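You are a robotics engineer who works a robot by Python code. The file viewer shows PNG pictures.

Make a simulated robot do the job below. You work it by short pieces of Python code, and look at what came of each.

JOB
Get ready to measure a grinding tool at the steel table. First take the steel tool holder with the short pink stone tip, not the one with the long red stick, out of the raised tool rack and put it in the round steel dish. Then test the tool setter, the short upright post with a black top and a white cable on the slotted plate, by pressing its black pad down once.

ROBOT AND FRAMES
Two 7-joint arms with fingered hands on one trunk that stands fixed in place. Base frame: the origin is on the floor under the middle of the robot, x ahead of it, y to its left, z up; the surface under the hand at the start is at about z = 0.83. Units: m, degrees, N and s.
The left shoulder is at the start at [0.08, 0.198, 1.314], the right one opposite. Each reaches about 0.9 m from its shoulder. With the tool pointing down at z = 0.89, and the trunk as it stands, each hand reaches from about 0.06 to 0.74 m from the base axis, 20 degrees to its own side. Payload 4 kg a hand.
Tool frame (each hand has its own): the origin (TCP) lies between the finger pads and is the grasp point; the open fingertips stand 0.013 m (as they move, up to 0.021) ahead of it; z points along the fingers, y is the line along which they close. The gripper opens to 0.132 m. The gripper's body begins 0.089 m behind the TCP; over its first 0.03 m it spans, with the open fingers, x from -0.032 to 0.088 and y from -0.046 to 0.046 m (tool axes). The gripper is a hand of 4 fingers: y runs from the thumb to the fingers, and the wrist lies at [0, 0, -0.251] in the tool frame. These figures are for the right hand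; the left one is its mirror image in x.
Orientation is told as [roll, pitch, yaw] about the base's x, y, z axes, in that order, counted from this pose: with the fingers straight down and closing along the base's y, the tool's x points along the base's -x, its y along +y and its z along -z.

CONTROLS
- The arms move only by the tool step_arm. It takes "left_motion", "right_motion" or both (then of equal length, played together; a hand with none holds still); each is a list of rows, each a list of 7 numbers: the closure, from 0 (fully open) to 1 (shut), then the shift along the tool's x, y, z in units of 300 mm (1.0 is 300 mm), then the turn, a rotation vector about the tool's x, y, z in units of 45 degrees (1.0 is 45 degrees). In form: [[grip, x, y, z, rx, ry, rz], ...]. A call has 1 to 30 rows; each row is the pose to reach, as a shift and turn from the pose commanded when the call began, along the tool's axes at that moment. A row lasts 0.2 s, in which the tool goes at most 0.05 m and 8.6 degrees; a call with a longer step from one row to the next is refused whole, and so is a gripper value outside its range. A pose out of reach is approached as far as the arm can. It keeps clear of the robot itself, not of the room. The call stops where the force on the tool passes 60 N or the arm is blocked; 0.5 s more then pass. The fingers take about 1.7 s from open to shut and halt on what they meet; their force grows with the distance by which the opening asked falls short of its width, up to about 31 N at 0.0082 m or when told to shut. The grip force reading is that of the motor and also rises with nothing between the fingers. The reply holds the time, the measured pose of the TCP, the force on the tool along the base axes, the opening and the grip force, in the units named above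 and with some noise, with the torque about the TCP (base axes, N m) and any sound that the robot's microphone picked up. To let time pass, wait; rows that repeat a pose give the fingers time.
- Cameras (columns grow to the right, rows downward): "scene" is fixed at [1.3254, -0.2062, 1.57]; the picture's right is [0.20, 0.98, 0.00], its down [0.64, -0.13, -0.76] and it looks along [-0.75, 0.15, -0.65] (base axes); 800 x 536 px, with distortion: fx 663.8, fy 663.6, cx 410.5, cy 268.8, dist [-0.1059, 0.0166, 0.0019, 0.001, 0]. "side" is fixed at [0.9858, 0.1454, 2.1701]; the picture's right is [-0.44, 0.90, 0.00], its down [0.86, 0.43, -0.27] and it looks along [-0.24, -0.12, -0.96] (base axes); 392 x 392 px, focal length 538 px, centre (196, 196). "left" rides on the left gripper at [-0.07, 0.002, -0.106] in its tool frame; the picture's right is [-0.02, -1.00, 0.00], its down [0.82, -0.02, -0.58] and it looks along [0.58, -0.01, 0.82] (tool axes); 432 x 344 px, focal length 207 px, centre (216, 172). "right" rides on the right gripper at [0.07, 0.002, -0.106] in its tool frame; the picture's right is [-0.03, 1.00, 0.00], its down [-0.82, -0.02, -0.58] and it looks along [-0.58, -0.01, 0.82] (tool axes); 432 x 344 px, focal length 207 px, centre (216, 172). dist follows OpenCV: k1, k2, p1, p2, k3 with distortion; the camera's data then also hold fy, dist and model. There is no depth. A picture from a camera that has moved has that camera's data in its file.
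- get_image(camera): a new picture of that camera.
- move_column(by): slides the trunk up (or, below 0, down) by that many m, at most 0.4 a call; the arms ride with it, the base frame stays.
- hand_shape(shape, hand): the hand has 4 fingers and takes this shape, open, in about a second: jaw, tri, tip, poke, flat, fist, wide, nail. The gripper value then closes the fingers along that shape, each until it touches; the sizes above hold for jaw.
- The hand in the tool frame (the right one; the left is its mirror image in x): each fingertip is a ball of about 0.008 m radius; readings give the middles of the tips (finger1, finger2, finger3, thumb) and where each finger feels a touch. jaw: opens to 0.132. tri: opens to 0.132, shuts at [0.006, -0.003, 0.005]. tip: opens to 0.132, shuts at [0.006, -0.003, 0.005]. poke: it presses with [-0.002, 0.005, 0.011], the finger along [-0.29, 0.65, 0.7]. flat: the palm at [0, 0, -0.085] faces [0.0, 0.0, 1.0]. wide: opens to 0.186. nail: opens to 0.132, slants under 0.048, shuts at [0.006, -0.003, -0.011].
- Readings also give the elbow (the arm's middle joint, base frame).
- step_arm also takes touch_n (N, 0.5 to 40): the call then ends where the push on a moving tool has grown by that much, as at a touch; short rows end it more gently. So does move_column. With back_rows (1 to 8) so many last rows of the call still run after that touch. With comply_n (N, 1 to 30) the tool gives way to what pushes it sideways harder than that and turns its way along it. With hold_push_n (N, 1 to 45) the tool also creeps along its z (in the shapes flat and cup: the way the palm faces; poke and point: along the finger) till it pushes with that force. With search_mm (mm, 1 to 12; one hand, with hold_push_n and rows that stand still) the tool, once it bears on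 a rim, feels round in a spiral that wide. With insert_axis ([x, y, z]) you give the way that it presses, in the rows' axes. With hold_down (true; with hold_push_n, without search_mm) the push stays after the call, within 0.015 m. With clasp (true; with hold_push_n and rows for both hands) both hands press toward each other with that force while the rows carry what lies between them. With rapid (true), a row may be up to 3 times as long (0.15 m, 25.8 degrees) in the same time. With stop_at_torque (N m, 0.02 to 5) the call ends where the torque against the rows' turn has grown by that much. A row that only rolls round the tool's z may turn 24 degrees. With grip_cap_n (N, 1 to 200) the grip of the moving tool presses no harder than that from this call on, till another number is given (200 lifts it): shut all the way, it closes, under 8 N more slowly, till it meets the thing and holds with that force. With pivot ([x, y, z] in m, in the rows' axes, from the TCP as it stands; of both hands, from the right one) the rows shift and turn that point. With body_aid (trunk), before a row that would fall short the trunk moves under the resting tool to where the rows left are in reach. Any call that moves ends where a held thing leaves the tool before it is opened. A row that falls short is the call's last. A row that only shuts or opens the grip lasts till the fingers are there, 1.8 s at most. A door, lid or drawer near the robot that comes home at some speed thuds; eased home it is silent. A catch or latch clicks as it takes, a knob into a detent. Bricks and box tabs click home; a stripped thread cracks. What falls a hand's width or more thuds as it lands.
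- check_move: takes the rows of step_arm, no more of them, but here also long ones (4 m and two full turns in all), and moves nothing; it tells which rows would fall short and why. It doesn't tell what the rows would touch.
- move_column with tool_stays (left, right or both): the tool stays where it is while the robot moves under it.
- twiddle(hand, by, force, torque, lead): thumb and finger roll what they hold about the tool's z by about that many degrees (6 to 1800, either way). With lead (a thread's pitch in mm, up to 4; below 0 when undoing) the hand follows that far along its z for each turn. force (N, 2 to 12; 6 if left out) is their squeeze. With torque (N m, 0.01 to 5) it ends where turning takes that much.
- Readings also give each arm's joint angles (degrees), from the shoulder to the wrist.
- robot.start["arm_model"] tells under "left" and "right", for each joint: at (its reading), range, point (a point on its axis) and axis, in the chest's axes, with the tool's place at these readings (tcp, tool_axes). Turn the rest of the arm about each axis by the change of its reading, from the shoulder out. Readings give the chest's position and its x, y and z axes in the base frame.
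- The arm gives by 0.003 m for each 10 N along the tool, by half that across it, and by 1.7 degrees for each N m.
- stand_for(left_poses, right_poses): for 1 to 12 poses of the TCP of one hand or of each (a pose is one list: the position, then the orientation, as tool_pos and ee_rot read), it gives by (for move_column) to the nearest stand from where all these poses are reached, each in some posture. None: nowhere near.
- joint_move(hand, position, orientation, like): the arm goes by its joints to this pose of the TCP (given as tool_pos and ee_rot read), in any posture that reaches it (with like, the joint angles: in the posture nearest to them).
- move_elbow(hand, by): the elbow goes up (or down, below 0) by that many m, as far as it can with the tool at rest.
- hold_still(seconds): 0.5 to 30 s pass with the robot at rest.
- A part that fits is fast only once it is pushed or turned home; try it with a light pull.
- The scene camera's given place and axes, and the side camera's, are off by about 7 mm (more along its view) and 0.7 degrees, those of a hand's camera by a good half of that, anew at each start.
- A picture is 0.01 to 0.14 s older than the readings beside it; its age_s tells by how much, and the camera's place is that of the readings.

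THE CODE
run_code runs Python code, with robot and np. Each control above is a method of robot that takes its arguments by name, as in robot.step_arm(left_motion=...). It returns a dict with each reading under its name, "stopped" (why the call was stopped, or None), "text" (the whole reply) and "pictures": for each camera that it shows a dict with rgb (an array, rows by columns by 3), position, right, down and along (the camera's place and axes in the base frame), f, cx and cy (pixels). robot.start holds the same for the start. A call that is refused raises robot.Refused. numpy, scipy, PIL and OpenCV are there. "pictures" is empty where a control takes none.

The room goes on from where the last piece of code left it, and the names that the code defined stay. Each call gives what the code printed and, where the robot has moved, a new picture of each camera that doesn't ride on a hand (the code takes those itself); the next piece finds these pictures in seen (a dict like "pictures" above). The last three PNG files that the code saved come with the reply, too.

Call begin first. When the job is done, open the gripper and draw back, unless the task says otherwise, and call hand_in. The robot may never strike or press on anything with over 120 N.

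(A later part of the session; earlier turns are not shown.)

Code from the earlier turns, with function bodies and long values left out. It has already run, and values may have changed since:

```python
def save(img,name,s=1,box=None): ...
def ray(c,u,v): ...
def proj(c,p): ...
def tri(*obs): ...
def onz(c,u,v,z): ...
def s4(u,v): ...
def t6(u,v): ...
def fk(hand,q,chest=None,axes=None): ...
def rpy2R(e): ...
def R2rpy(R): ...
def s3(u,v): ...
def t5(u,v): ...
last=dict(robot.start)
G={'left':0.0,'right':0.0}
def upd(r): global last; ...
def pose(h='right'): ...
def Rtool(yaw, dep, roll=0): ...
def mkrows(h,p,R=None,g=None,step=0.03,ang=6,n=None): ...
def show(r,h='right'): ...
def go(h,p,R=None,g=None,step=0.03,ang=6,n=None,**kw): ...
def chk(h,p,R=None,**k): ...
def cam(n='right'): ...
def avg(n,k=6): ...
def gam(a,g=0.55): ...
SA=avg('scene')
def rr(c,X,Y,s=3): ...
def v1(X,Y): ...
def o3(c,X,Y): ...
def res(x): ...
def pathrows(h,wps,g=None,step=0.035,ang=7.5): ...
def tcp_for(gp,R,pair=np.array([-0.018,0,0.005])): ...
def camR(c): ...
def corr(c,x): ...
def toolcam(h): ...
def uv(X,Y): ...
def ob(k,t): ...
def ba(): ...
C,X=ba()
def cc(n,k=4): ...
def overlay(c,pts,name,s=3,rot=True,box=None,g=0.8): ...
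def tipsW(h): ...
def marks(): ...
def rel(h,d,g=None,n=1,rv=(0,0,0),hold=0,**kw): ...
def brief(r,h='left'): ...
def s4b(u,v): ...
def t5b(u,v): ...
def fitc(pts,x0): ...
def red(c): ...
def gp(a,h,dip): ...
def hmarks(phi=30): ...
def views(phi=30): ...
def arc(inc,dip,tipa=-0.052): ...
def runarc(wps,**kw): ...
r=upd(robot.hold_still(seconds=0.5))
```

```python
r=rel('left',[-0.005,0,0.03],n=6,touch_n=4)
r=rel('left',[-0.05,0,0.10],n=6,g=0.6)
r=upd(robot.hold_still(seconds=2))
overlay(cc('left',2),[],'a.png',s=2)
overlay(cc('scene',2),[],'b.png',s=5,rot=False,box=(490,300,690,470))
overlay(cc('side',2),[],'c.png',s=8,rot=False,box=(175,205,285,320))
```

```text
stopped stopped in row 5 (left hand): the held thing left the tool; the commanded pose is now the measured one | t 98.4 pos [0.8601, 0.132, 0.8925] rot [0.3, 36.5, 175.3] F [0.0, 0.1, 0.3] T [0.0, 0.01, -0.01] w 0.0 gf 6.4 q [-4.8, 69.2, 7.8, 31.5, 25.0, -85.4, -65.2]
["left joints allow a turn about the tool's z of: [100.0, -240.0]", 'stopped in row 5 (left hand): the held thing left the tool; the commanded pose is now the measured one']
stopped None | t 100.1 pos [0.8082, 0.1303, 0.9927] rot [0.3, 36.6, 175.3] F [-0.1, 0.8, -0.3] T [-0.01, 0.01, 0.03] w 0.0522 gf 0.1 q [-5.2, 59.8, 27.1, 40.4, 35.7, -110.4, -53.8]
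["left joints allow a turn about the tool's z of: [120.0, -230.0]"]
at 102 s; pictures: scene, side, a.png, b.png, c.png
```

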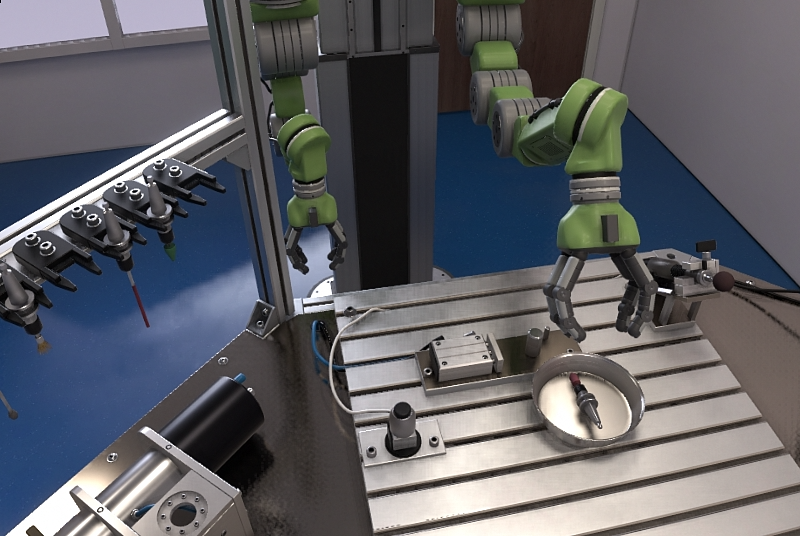

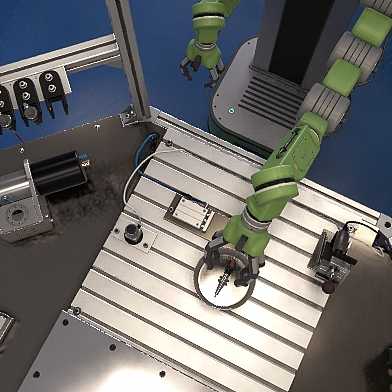

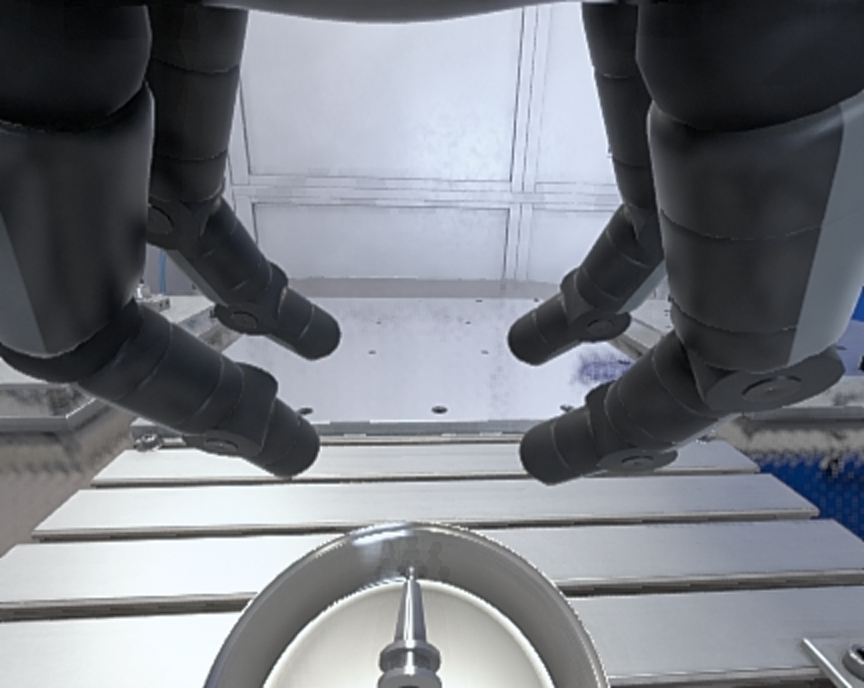

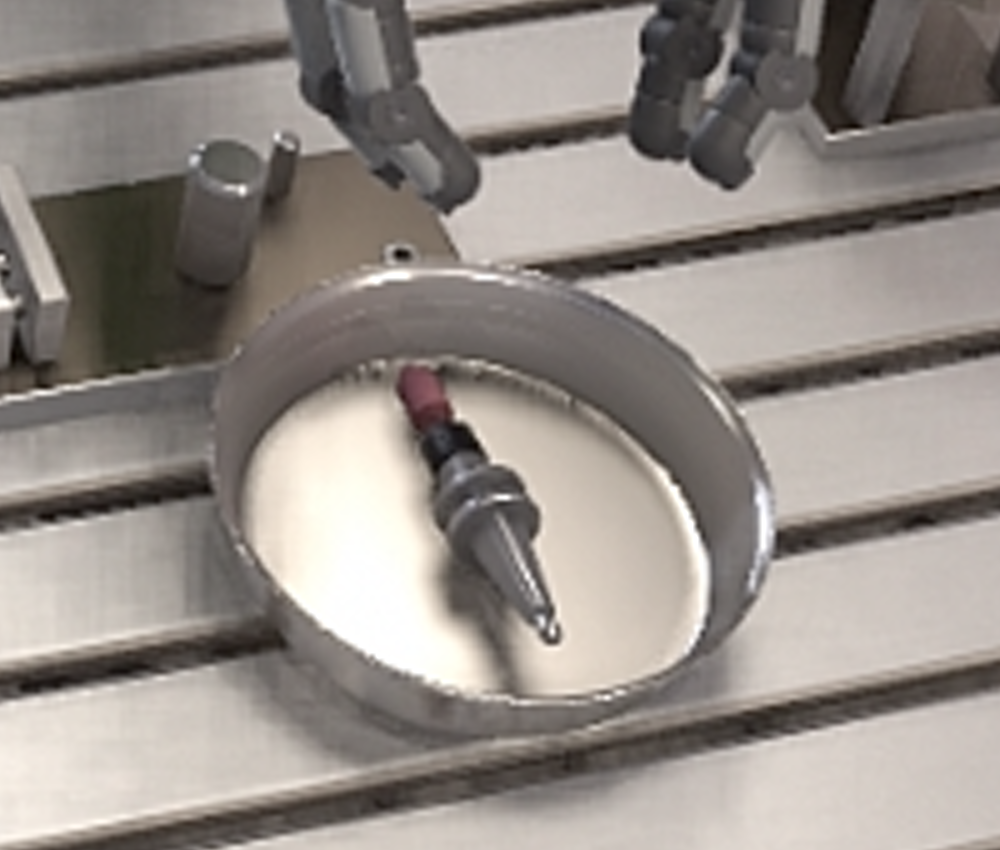

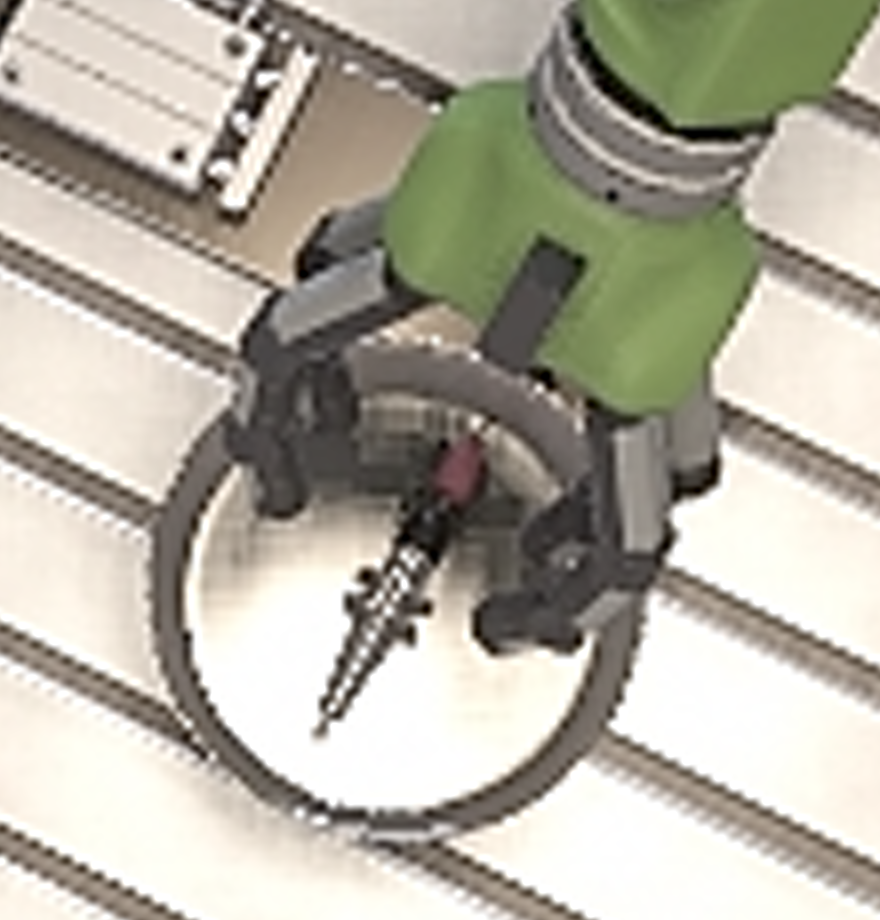

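```python
pw=(0.77,0.06,1.07)
go('left',pw,Rtool(-20,45,180))
go('left',pw,Rtool(-20,45,70),ang=8)
go('left',pw,Rtool(-20,45,-30),ang=8)
r=upd(robot.hand_shape(shape='poke',hand='left'));G['left']=0;show(r,'left');brief(r)
go('right',pose('right')[0],None,g=0.0,n=1)
upd(robot.hold_still(seconds=1))
overlay(cc('left',2),[(t,0.008,(0,255,0)) for t in tipsW('left')],'a.png',s=2,rot=False)
Qb=avg('right',4); save(np.rot90(Qb['rgb'],2),'b.png',3)
```

```text
stopped None | t 103.5 pos [0.7703, 0.0581, 1.0706] rot [0.0, 45.1, 159.8] F [0.5, 0.1, -0.3] T [-0.04, 0.01, -0.01] w 0.0522 gf 0.1 q [-8.4, 53.7, 38.4, 48.0, 47.8, -117.3, -58.2]
["left joints allow a turn about the tool's z of: [120.0, -240.0]"]
stopped None | t 106.6 pos [0.7687, 0.0618, 1.07] rot [43.1, -14.3, -95.5] F [0.5, 0.7, 0.1] T [-0.02, 0.01, 0.03] w 0.0522 gf 0.1 q [-8.2, 50.3, 51.0, 34.3, 44.5, -111.2, 48.1]
["left joints allow a turn about the tool's z of: [230.0, -130.0]"]
stopped None | t 109.6 pos [0.7702, 0.0595, 1.0692] rot [-26.5, -37.9, 19.5] F [-0.7, -0.2, -0.3] T [0.03, 0.03, -0.03] w 0.0522 gf 0.0 q [-8.5, 49.2, 61.8, 19.7, 40.6, -103.9, 143.9]
["left joints allow a turn about the tool's z of: [330.0, -30.0]"]
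stopped None | t 111.2 pos [0.7701, 0.0597, 1.0695] rot [-26.4, -38.0, 19.2] F [0.3, -0.8, 0.2] T [-0.02, 0.0, 0.02] w 0.0004 gf 0.0 q [-8.5, 49.1, 61.8, 19.7, 40.6, -104.0, 143.7]
  tips [[-0.0183, 0.009, -0.0289], [0.0183, 0.0101, -0.0313], [0.0173, -0.009, -0.0302], [-0.0017, 0.0029, 0.0058]] touch None meanF None
stopped None | t 112.8 pos [0.2943, -0.1867, 0.7301] rot [-0.1, -8.2, 0.1] F [0.1, 0.0, -0.4] T [0.02, -0.02, 0.0] w 0.1318 gf 0.1 q [-3.7, -61.0, 64.5, 118.8, 116.5, 151.2, 30.4]
["right joints allow a turn about the tool's z of: [150.0, -210.0]"]
at 114 s; pictures: scene, side, a.png, b.png
```

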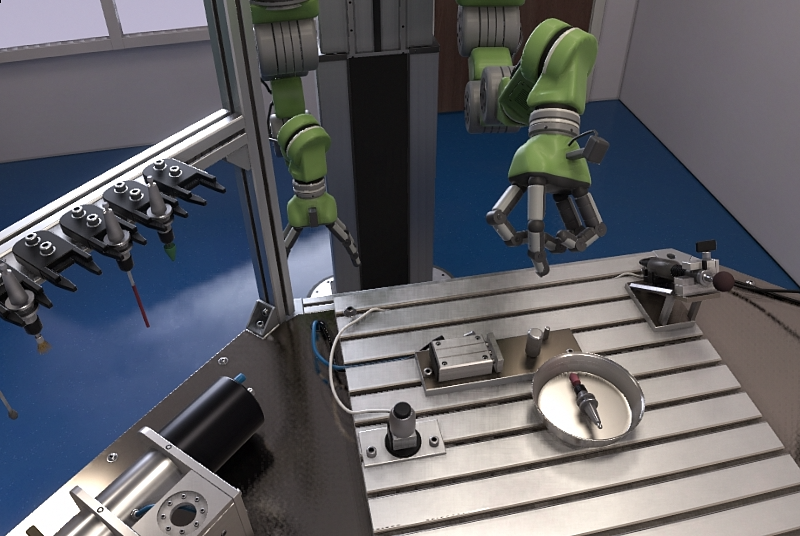

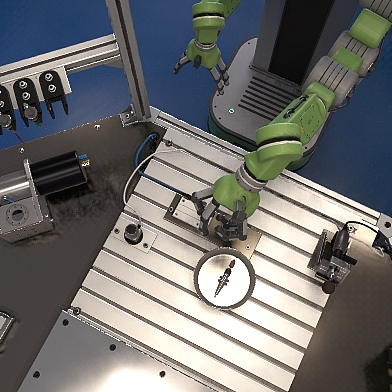

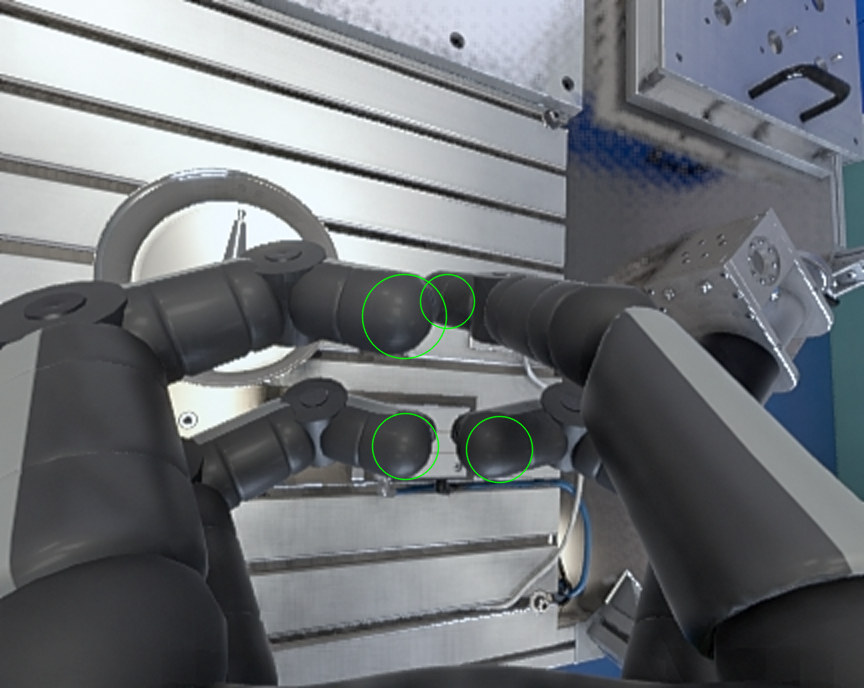

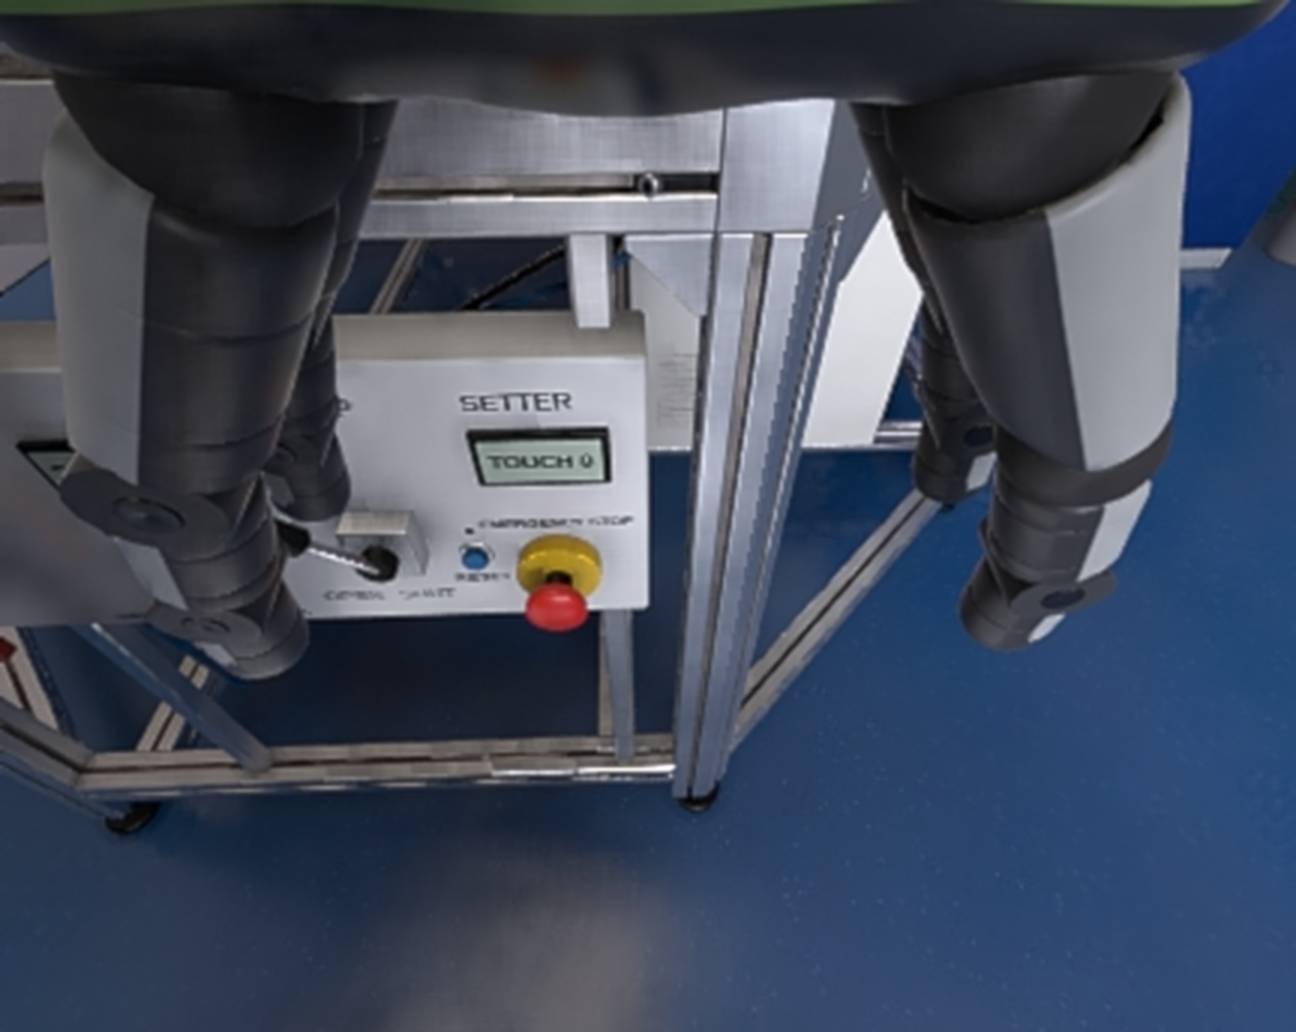

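```python
TP=np.array([-0.0017,0.0029,0.0058])
PAD=X['setter'].copy();print(PAD)
Rp=Rtool(-23,42,-28)
def pk(dz,d=(0,0)): return PAD+[d[0],d[1],0.008+dz]-Rp@TP
print(robot.check_move(left_motion=pathrows('left',[(pk(0.08),Rp),(pk(0.03),Rp),(pk(-0.01),Rp)]))['text'])
go('left',pk(0.08),Rp,step=0.02)
L5=avg('left',3)
go('left',pk(0.03),Rp,step=0.01,touch_n=4)
upd(robot.hold_still(seconds=1))
def pviews():
    m=[(tipsW('left')[3],0.008,(0,255,0)),(PAD,0.0005,(255,0,0))]
    global L6
    L6=avg('left',3)
    overlay(corr(L6,C['left']),m,'a.png',s=5,rot=False,box=(130,80,330,260))
    overlay(cc('scene',3),m,'b.png',s=7,rot=False,box=(340,330,480,470))
    overlay(cc('side',3),m,'c.png',s=12,rot=False,box=(100,195,175,265))
    print(tipsW('left')[3])
pviews()
```

```text
[ 0.8155 -0.1171  0.9038]
every row is in reach
left fingertips at the last pose, as now bent (base frame): [[0.801, -0.094, 0.936], [0.775, -0.101, 0.913], [0.774, -0.122, 0.92], [0.814, -0.119, 0.903]]
stopped None | t 116.3 pos [0.8111, -0.1193, 0.9954] rot [-27.2, -41.0, 15.3] F [-0.3, 0.5, 0.7] T [0.01, 0.01, 0.01] w 0.0004 gf 0.0 q [-23.5, 64.4, 32.1, 17.4, 21.3, -77.8, 140.4]
["left joints allow a turn about the tool's z of: [310.0, -30.0]"]
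stopped None | t 119.1 pos [0.809, -0.1186, 0.9452] rot [-27.4, -41.1, 15.5] F [-0.3, 0.0, -0.2] T [-0.01, 0.01, 0.04] w 0.0004 gf 0.1 q [-23.6, 56.7, 34.1, 20.2, 20.0, -74.1, 139.3]
["left joints allow a turn about the tool's z of: [310.0, -30.0]"]
[ 0.813  -0.1199  0.9412]
at 120 s; pictures: scene, side, a.png, b.png, c.png
```

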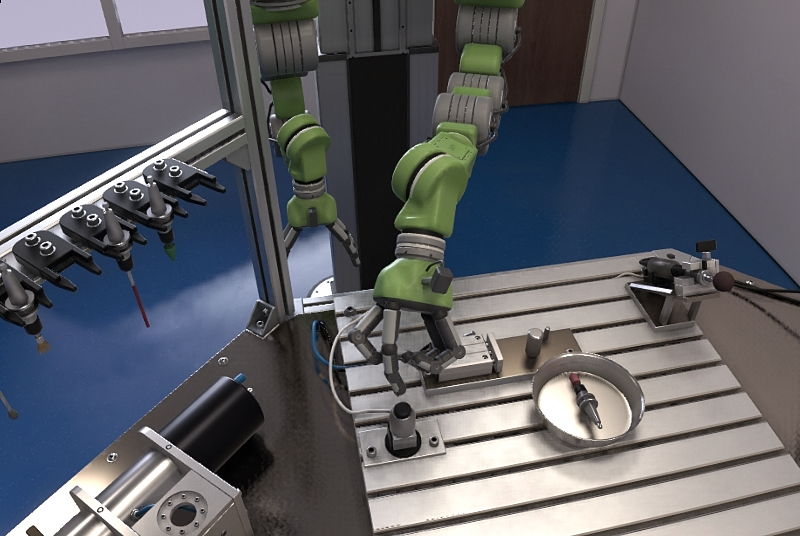

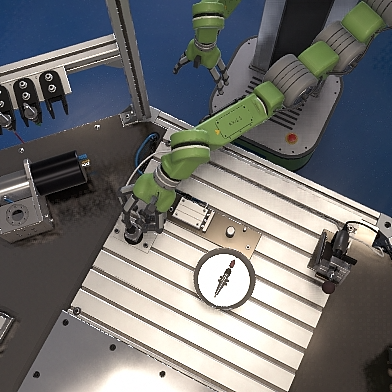

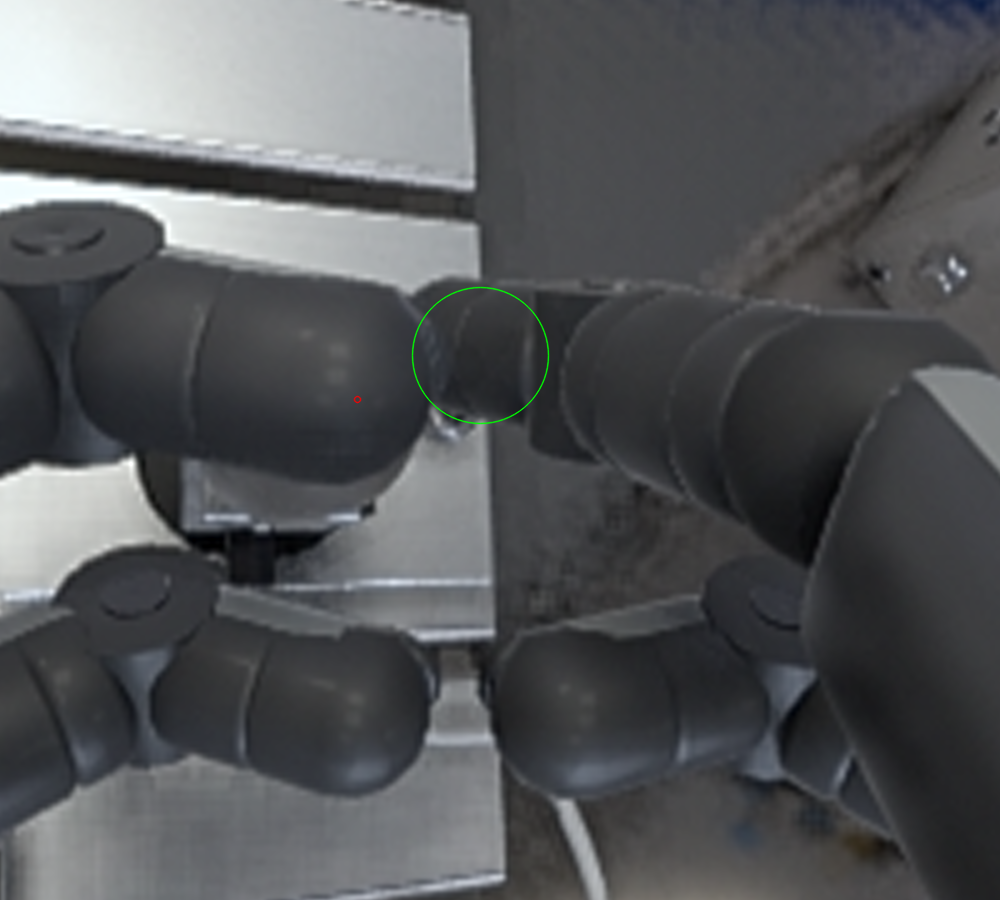

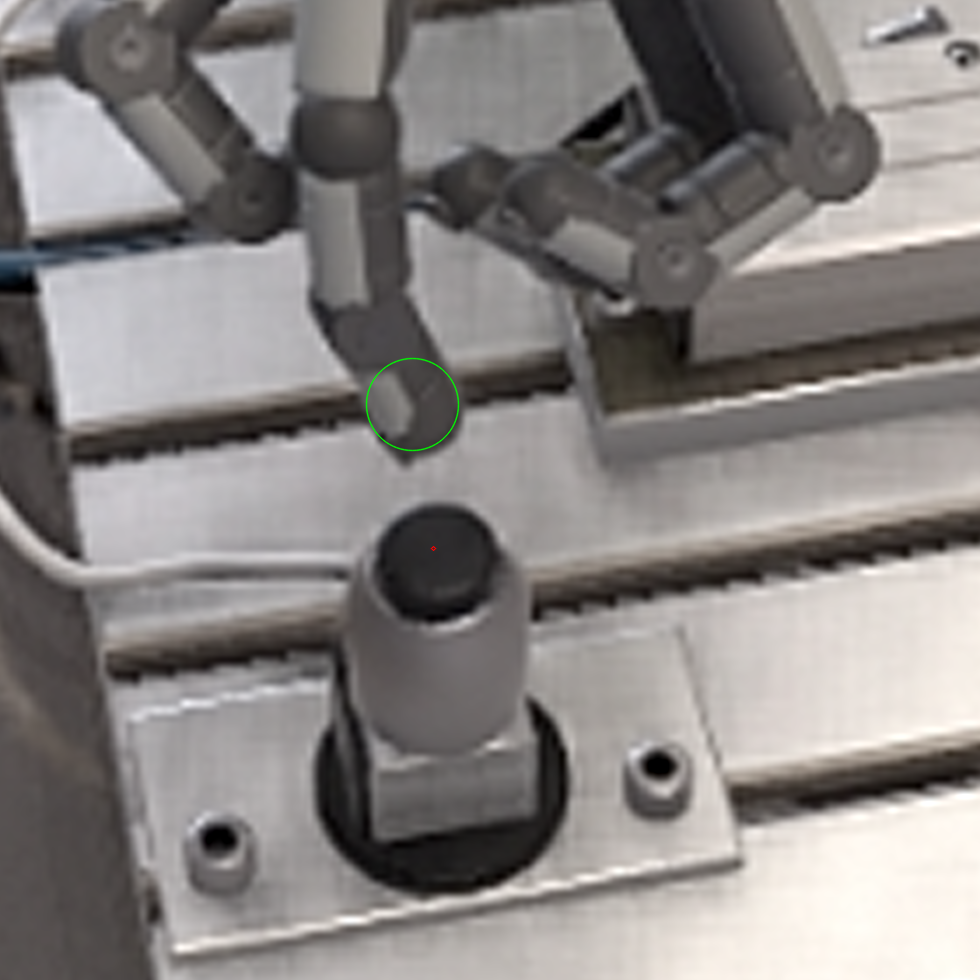

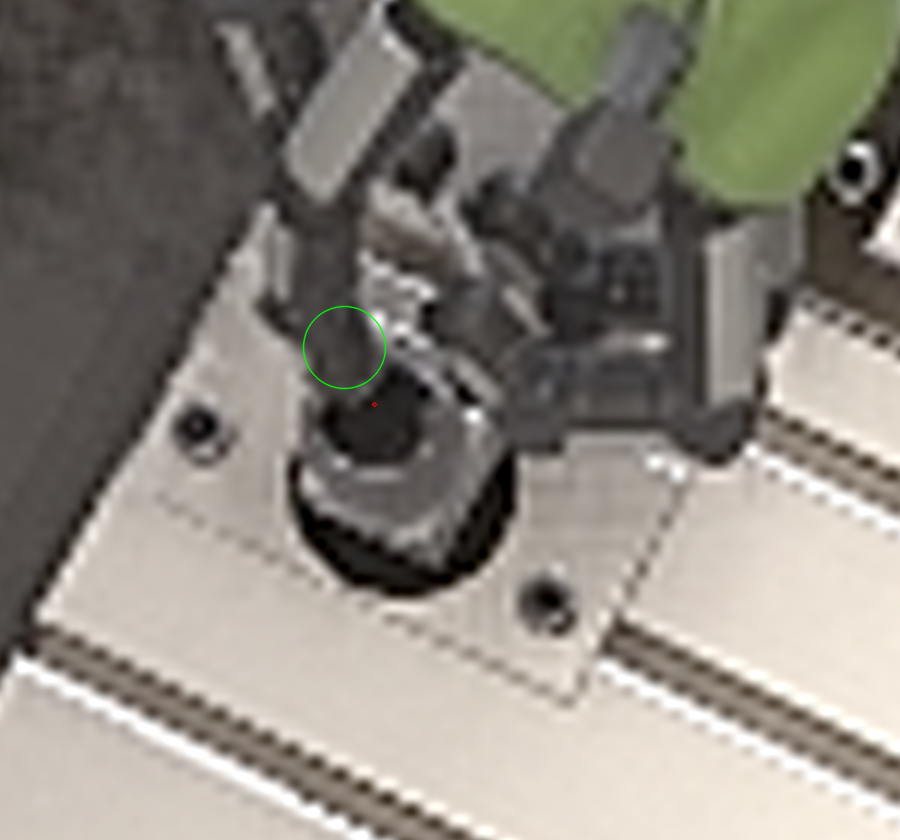

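```python
def counter(name='d.png'):
    q=avg('right',4); save(np.rot90(q['rgb'],2),name,9,(140,120,230,175)); return q
rel('left',[0.003,0.003,-0.021],n=7,touch_n=3)
upd(robot.hold_still(seconds=1));brief(last)
pviews()
```

```text
stopped None | t 121.9 pos [0.8125, -0.1138, 0.9257] rot [-27.4, -41.1, 15.5] F [-0.6, 1.0, -0.5] T [-0.02, 0.03, -0.02] w 0.0004 gf 0.1 q [-23.1, 55.2, 33.3, 20.6, 19.6, -71.8, 138.1]
["left joints allow a turn about the tool's z of: [310.0, -30.0]"]
  tips [[-0.0181, 0.0111, -0.0329], [0.018, 0.0111, -0.0329], [0.0184, -0.0113, -0.0333], [0.0001, 0.0002, 0.0057]] touch None meanF [0.2, 0.01, 0.1]
[ 0.8162 -0.1154  0.9221]
at 123 s; pictures: scene, side, a.png, b.png, c.png
```

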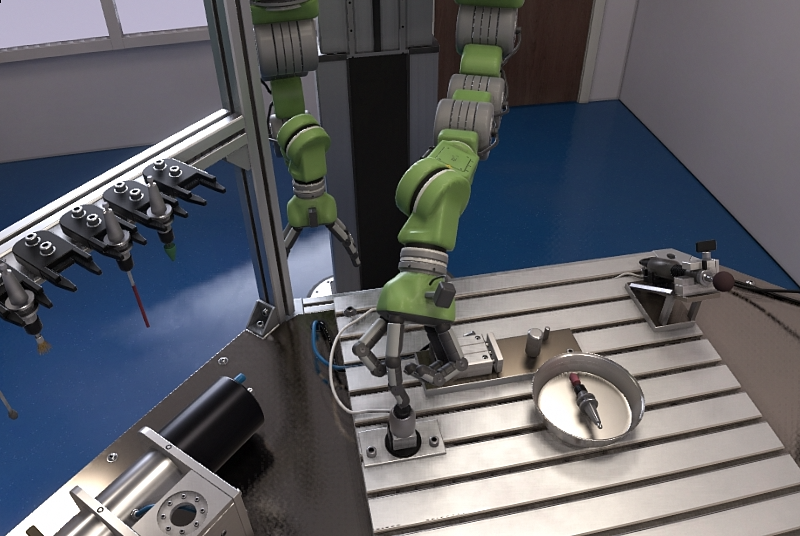

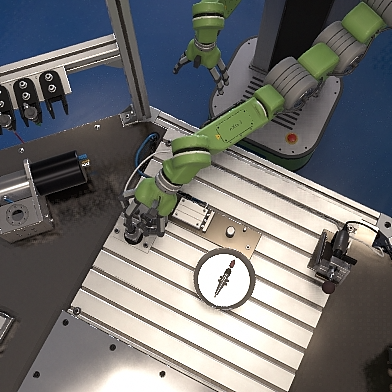

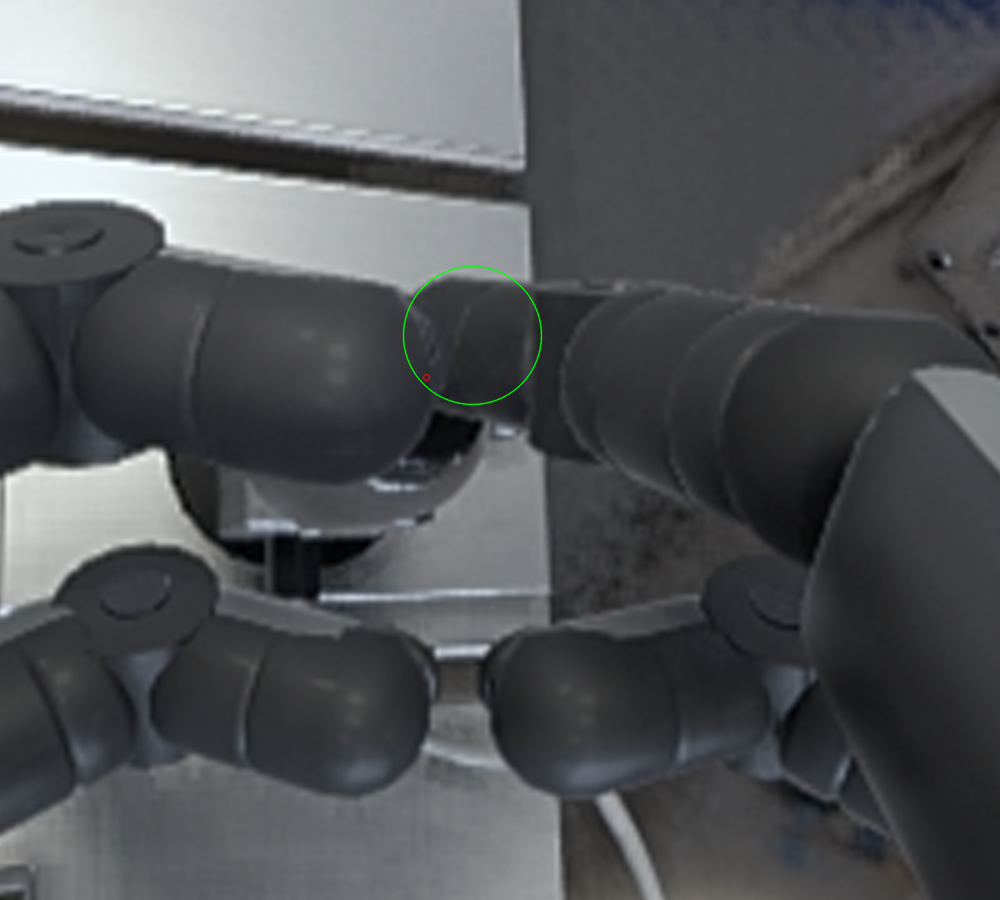

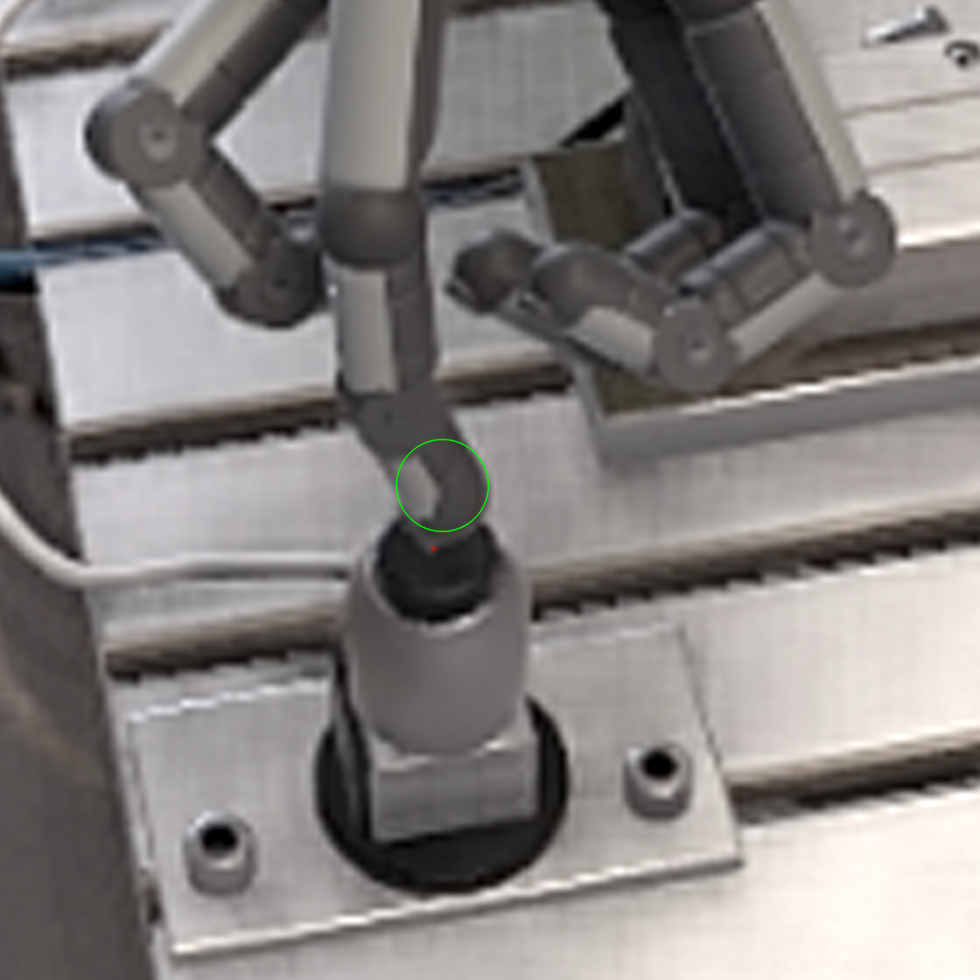

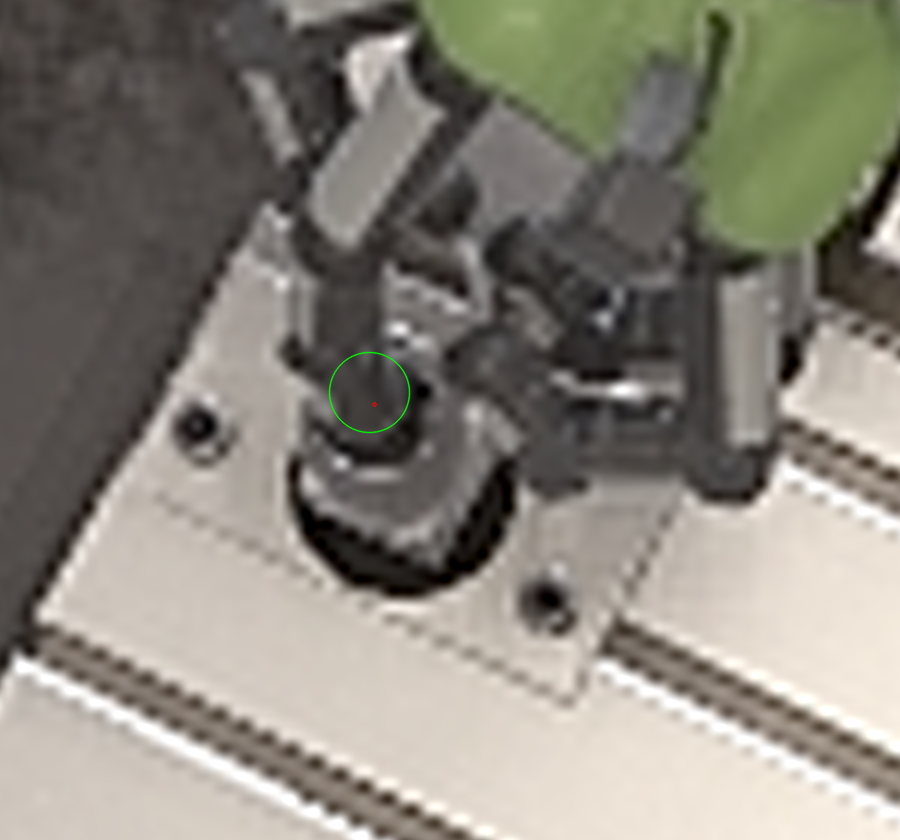

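```python
r=rel('left',[0,0,-0.018],n=18,touch_n=6);brief(r)
r=upd(robot.hold_still(seconds=0.5));show(r,'left');brief(r)
print(tipsW('left')[3])
counter('a.png')
overlay(cc('scene',3),[],'b.png',s=7,rot=False,box=(340,330,480,470))
```

```text
stopped stopped in row 17 (left hand): the force on the tool changed by as much as was asked; the commanded pose now lies on the row's line, as far along as the tool got | t 126.8 pos [0.8128, -0.1136, 0.9146] rot [-27.5, -41.1, 15.6] F [0.3, -0.4, 3.4] T [-0.04, -0.03, -0.03] w 0.0004 gf 0.0 q [-23.0, 54.3, 33.0, 20.9, 19.3, -70.5, 137.5]
["left joints allow a turn about the tool's z of: [310.0, -30.0]", 'heard: click', "stopped in row 17 (left hand): the force on the tool changed by as much as was asked; the commanded pose now lies on the row's line, as far along as the tool got"]
  tips [[-0.0181, 0.0111, -0.0329], [0.018, 0.0111, -0.0329], [0.0184, -0.0113, -0.0333], [0.0001, 0.0006, 0.0051]] touch [None, None, None, [0.0081, 0.0005, 0.0108]] meanF None
stopped None | t 127.3 pos [0.8127, -0.1131, 0.9145] rot [-27.5, -41.1, 15.6] F [-0.3, 1.0, 2.2] T [0.0, 0.0, 0.0] w 0.0004 gf 0.1 q [-23.0, 54.3, 33.0, 20.9, 19.3, -70.6, 137.5]
  tips [[-0.0181, 0.0111, -0.0329], [0.018, 0.0111, -0.0329], [0.0184, -0.0113, -0.0333], [-0.0004, 0.0002, 0.0044]] touch [None, None, None, [0.0073, 0.0002, 0.0112]] meanF [-0.26, 0.24, 2.89]
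[ 0.816  -0.1141  0.9118]
at 127 s; pictures: scene, side, a.png, b.png
```

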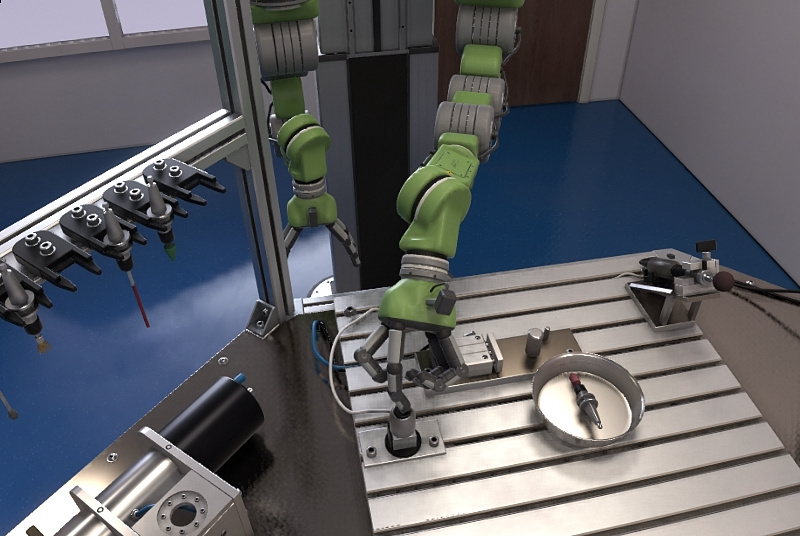

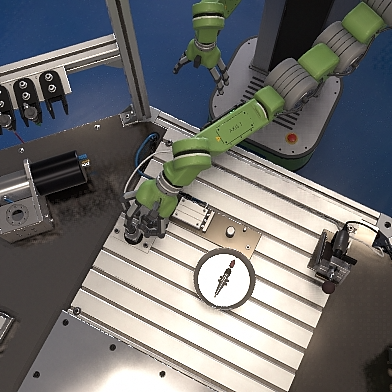

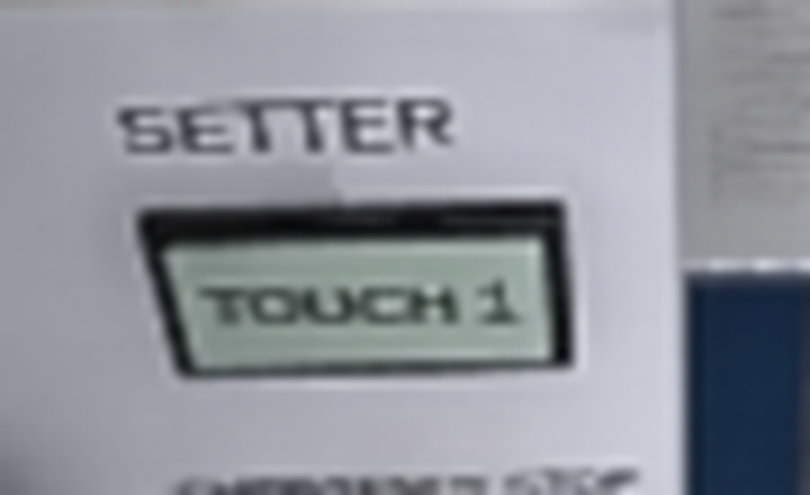

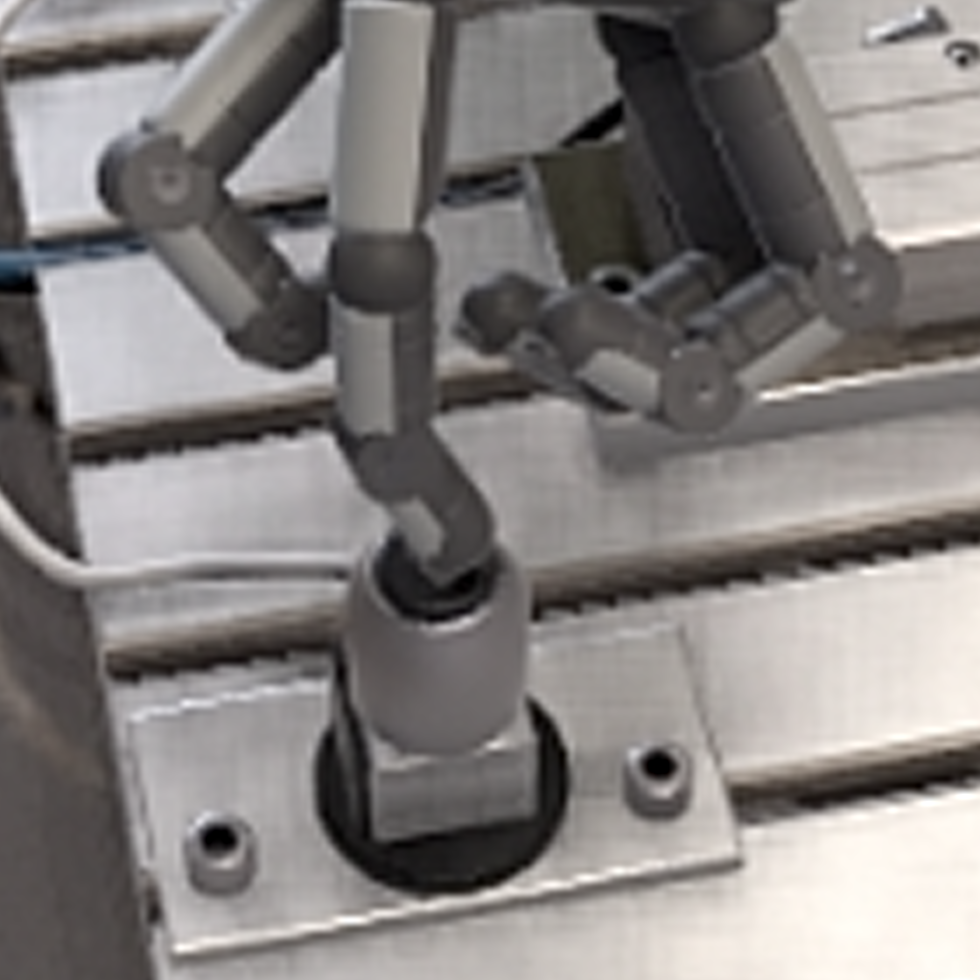

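```python
rel('left',[0,0,0.04],n=5)
rel('left',[-0.03,0.03,0.07],n=4)
counter('a.png')
go('left',(0.66,0.10,1.06),Rtool(-10,52,0))
r=upd(robot.hand_shape(shape='jaw',hand='left'))
r=rel('left',[0,0,0],g=0.0,hold=2,grip_cap_n=200)
r=upd(robot.hold_still(seconds=2));show(r,'left');show(r,'right')
counter('a.png')
F=avg('scene',4)
save(np.vstack([SA['rgb'][140:480,0:740],F['rgb'][140:480,0:740]]),'b.png',1.7)
save(cam('left'),'c.png',2)
```

```text
stopped None | t 128.8 pos [0.8123, -0.1142, 0.953] rot [-27.5, -41.1, 15.6] F [-0.2, 1.0, -0.7] T [-0.01, -0.01, 0.0] w 0.0004 gf 0.0 q [-23.2, 58.1, 34.1, 19.1, 20.4, -74.3, 139.0]
["left joints allow a turn about the tool's z of: [310.0, -30.0]"]
stopped None | t 130.0 pos [0.7827, -0.083, 1.0238] rot [-27.4, -41.2, 15.5] F [0.4, 0.6, 0.5] T [0.04, 0.0, 0.0] w 0.0004 gf 0.2 q [-21.4, 52.5, 49.3, 20.5, 26.9, -88.3, 142.5]
["left joints allow a turn about the tool's z of: [320.0, -30.0]"]
stopped None | t 132.2 pos [0.6622, 0.0997, 1.0589] rot [-0.4, -38.0, -9.7] F [0.3, -0.1, -1.0] T [-0.02, -0.01, 0.01] w 0.0004 gf 0.0 q [-9.1, 27.1, 87.2, 27.1, 47.8, -129.9, 136.6]
["left joints allow a turn about the tool's z of: [330.0, -40.0]"]
stopped None | t 133.9 pos [0.6621, 0.0997, 1.0588] rot [-0.5, -37.9, -9.8] F [-0.4, 0.4, 1.0] T [0.01, -0.02, 0.04] w 0.1314 gf 0.1 q [-9.2, 27.2, 87.2, 27.0, 47.8, -129.9, 136.7]
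["left joints allow a turn about the tool's z of: [330.0, -40.0]"]
stopped None | t 135.9 pos [0.6621, 0.0997, 1.0588] rot [-0.5, -37.9, -9.8] F [0.1, 0.2, -0.3] T [0.03, -0.02, -0.05] w 0.1314 gf 0.1 q [-9.2, 27.2, 87.2, 27.0, 47.8, -130.0, 136.7]
stopped None | t 135.9 pos [0.294, -0.1874, 0.7305] rot [-0.1, -8.2, 0.1] F [-0.4, 0.3, 0.2] T [0.01, -0.03, -0.01] w 0.1319 gf 0.0 q [-3.6, -61.9, 66.3, 118.3, 115.7, 152.1, 29.6]
at 136 s; pictures: scene, side, a.png, b.png, c.png
```

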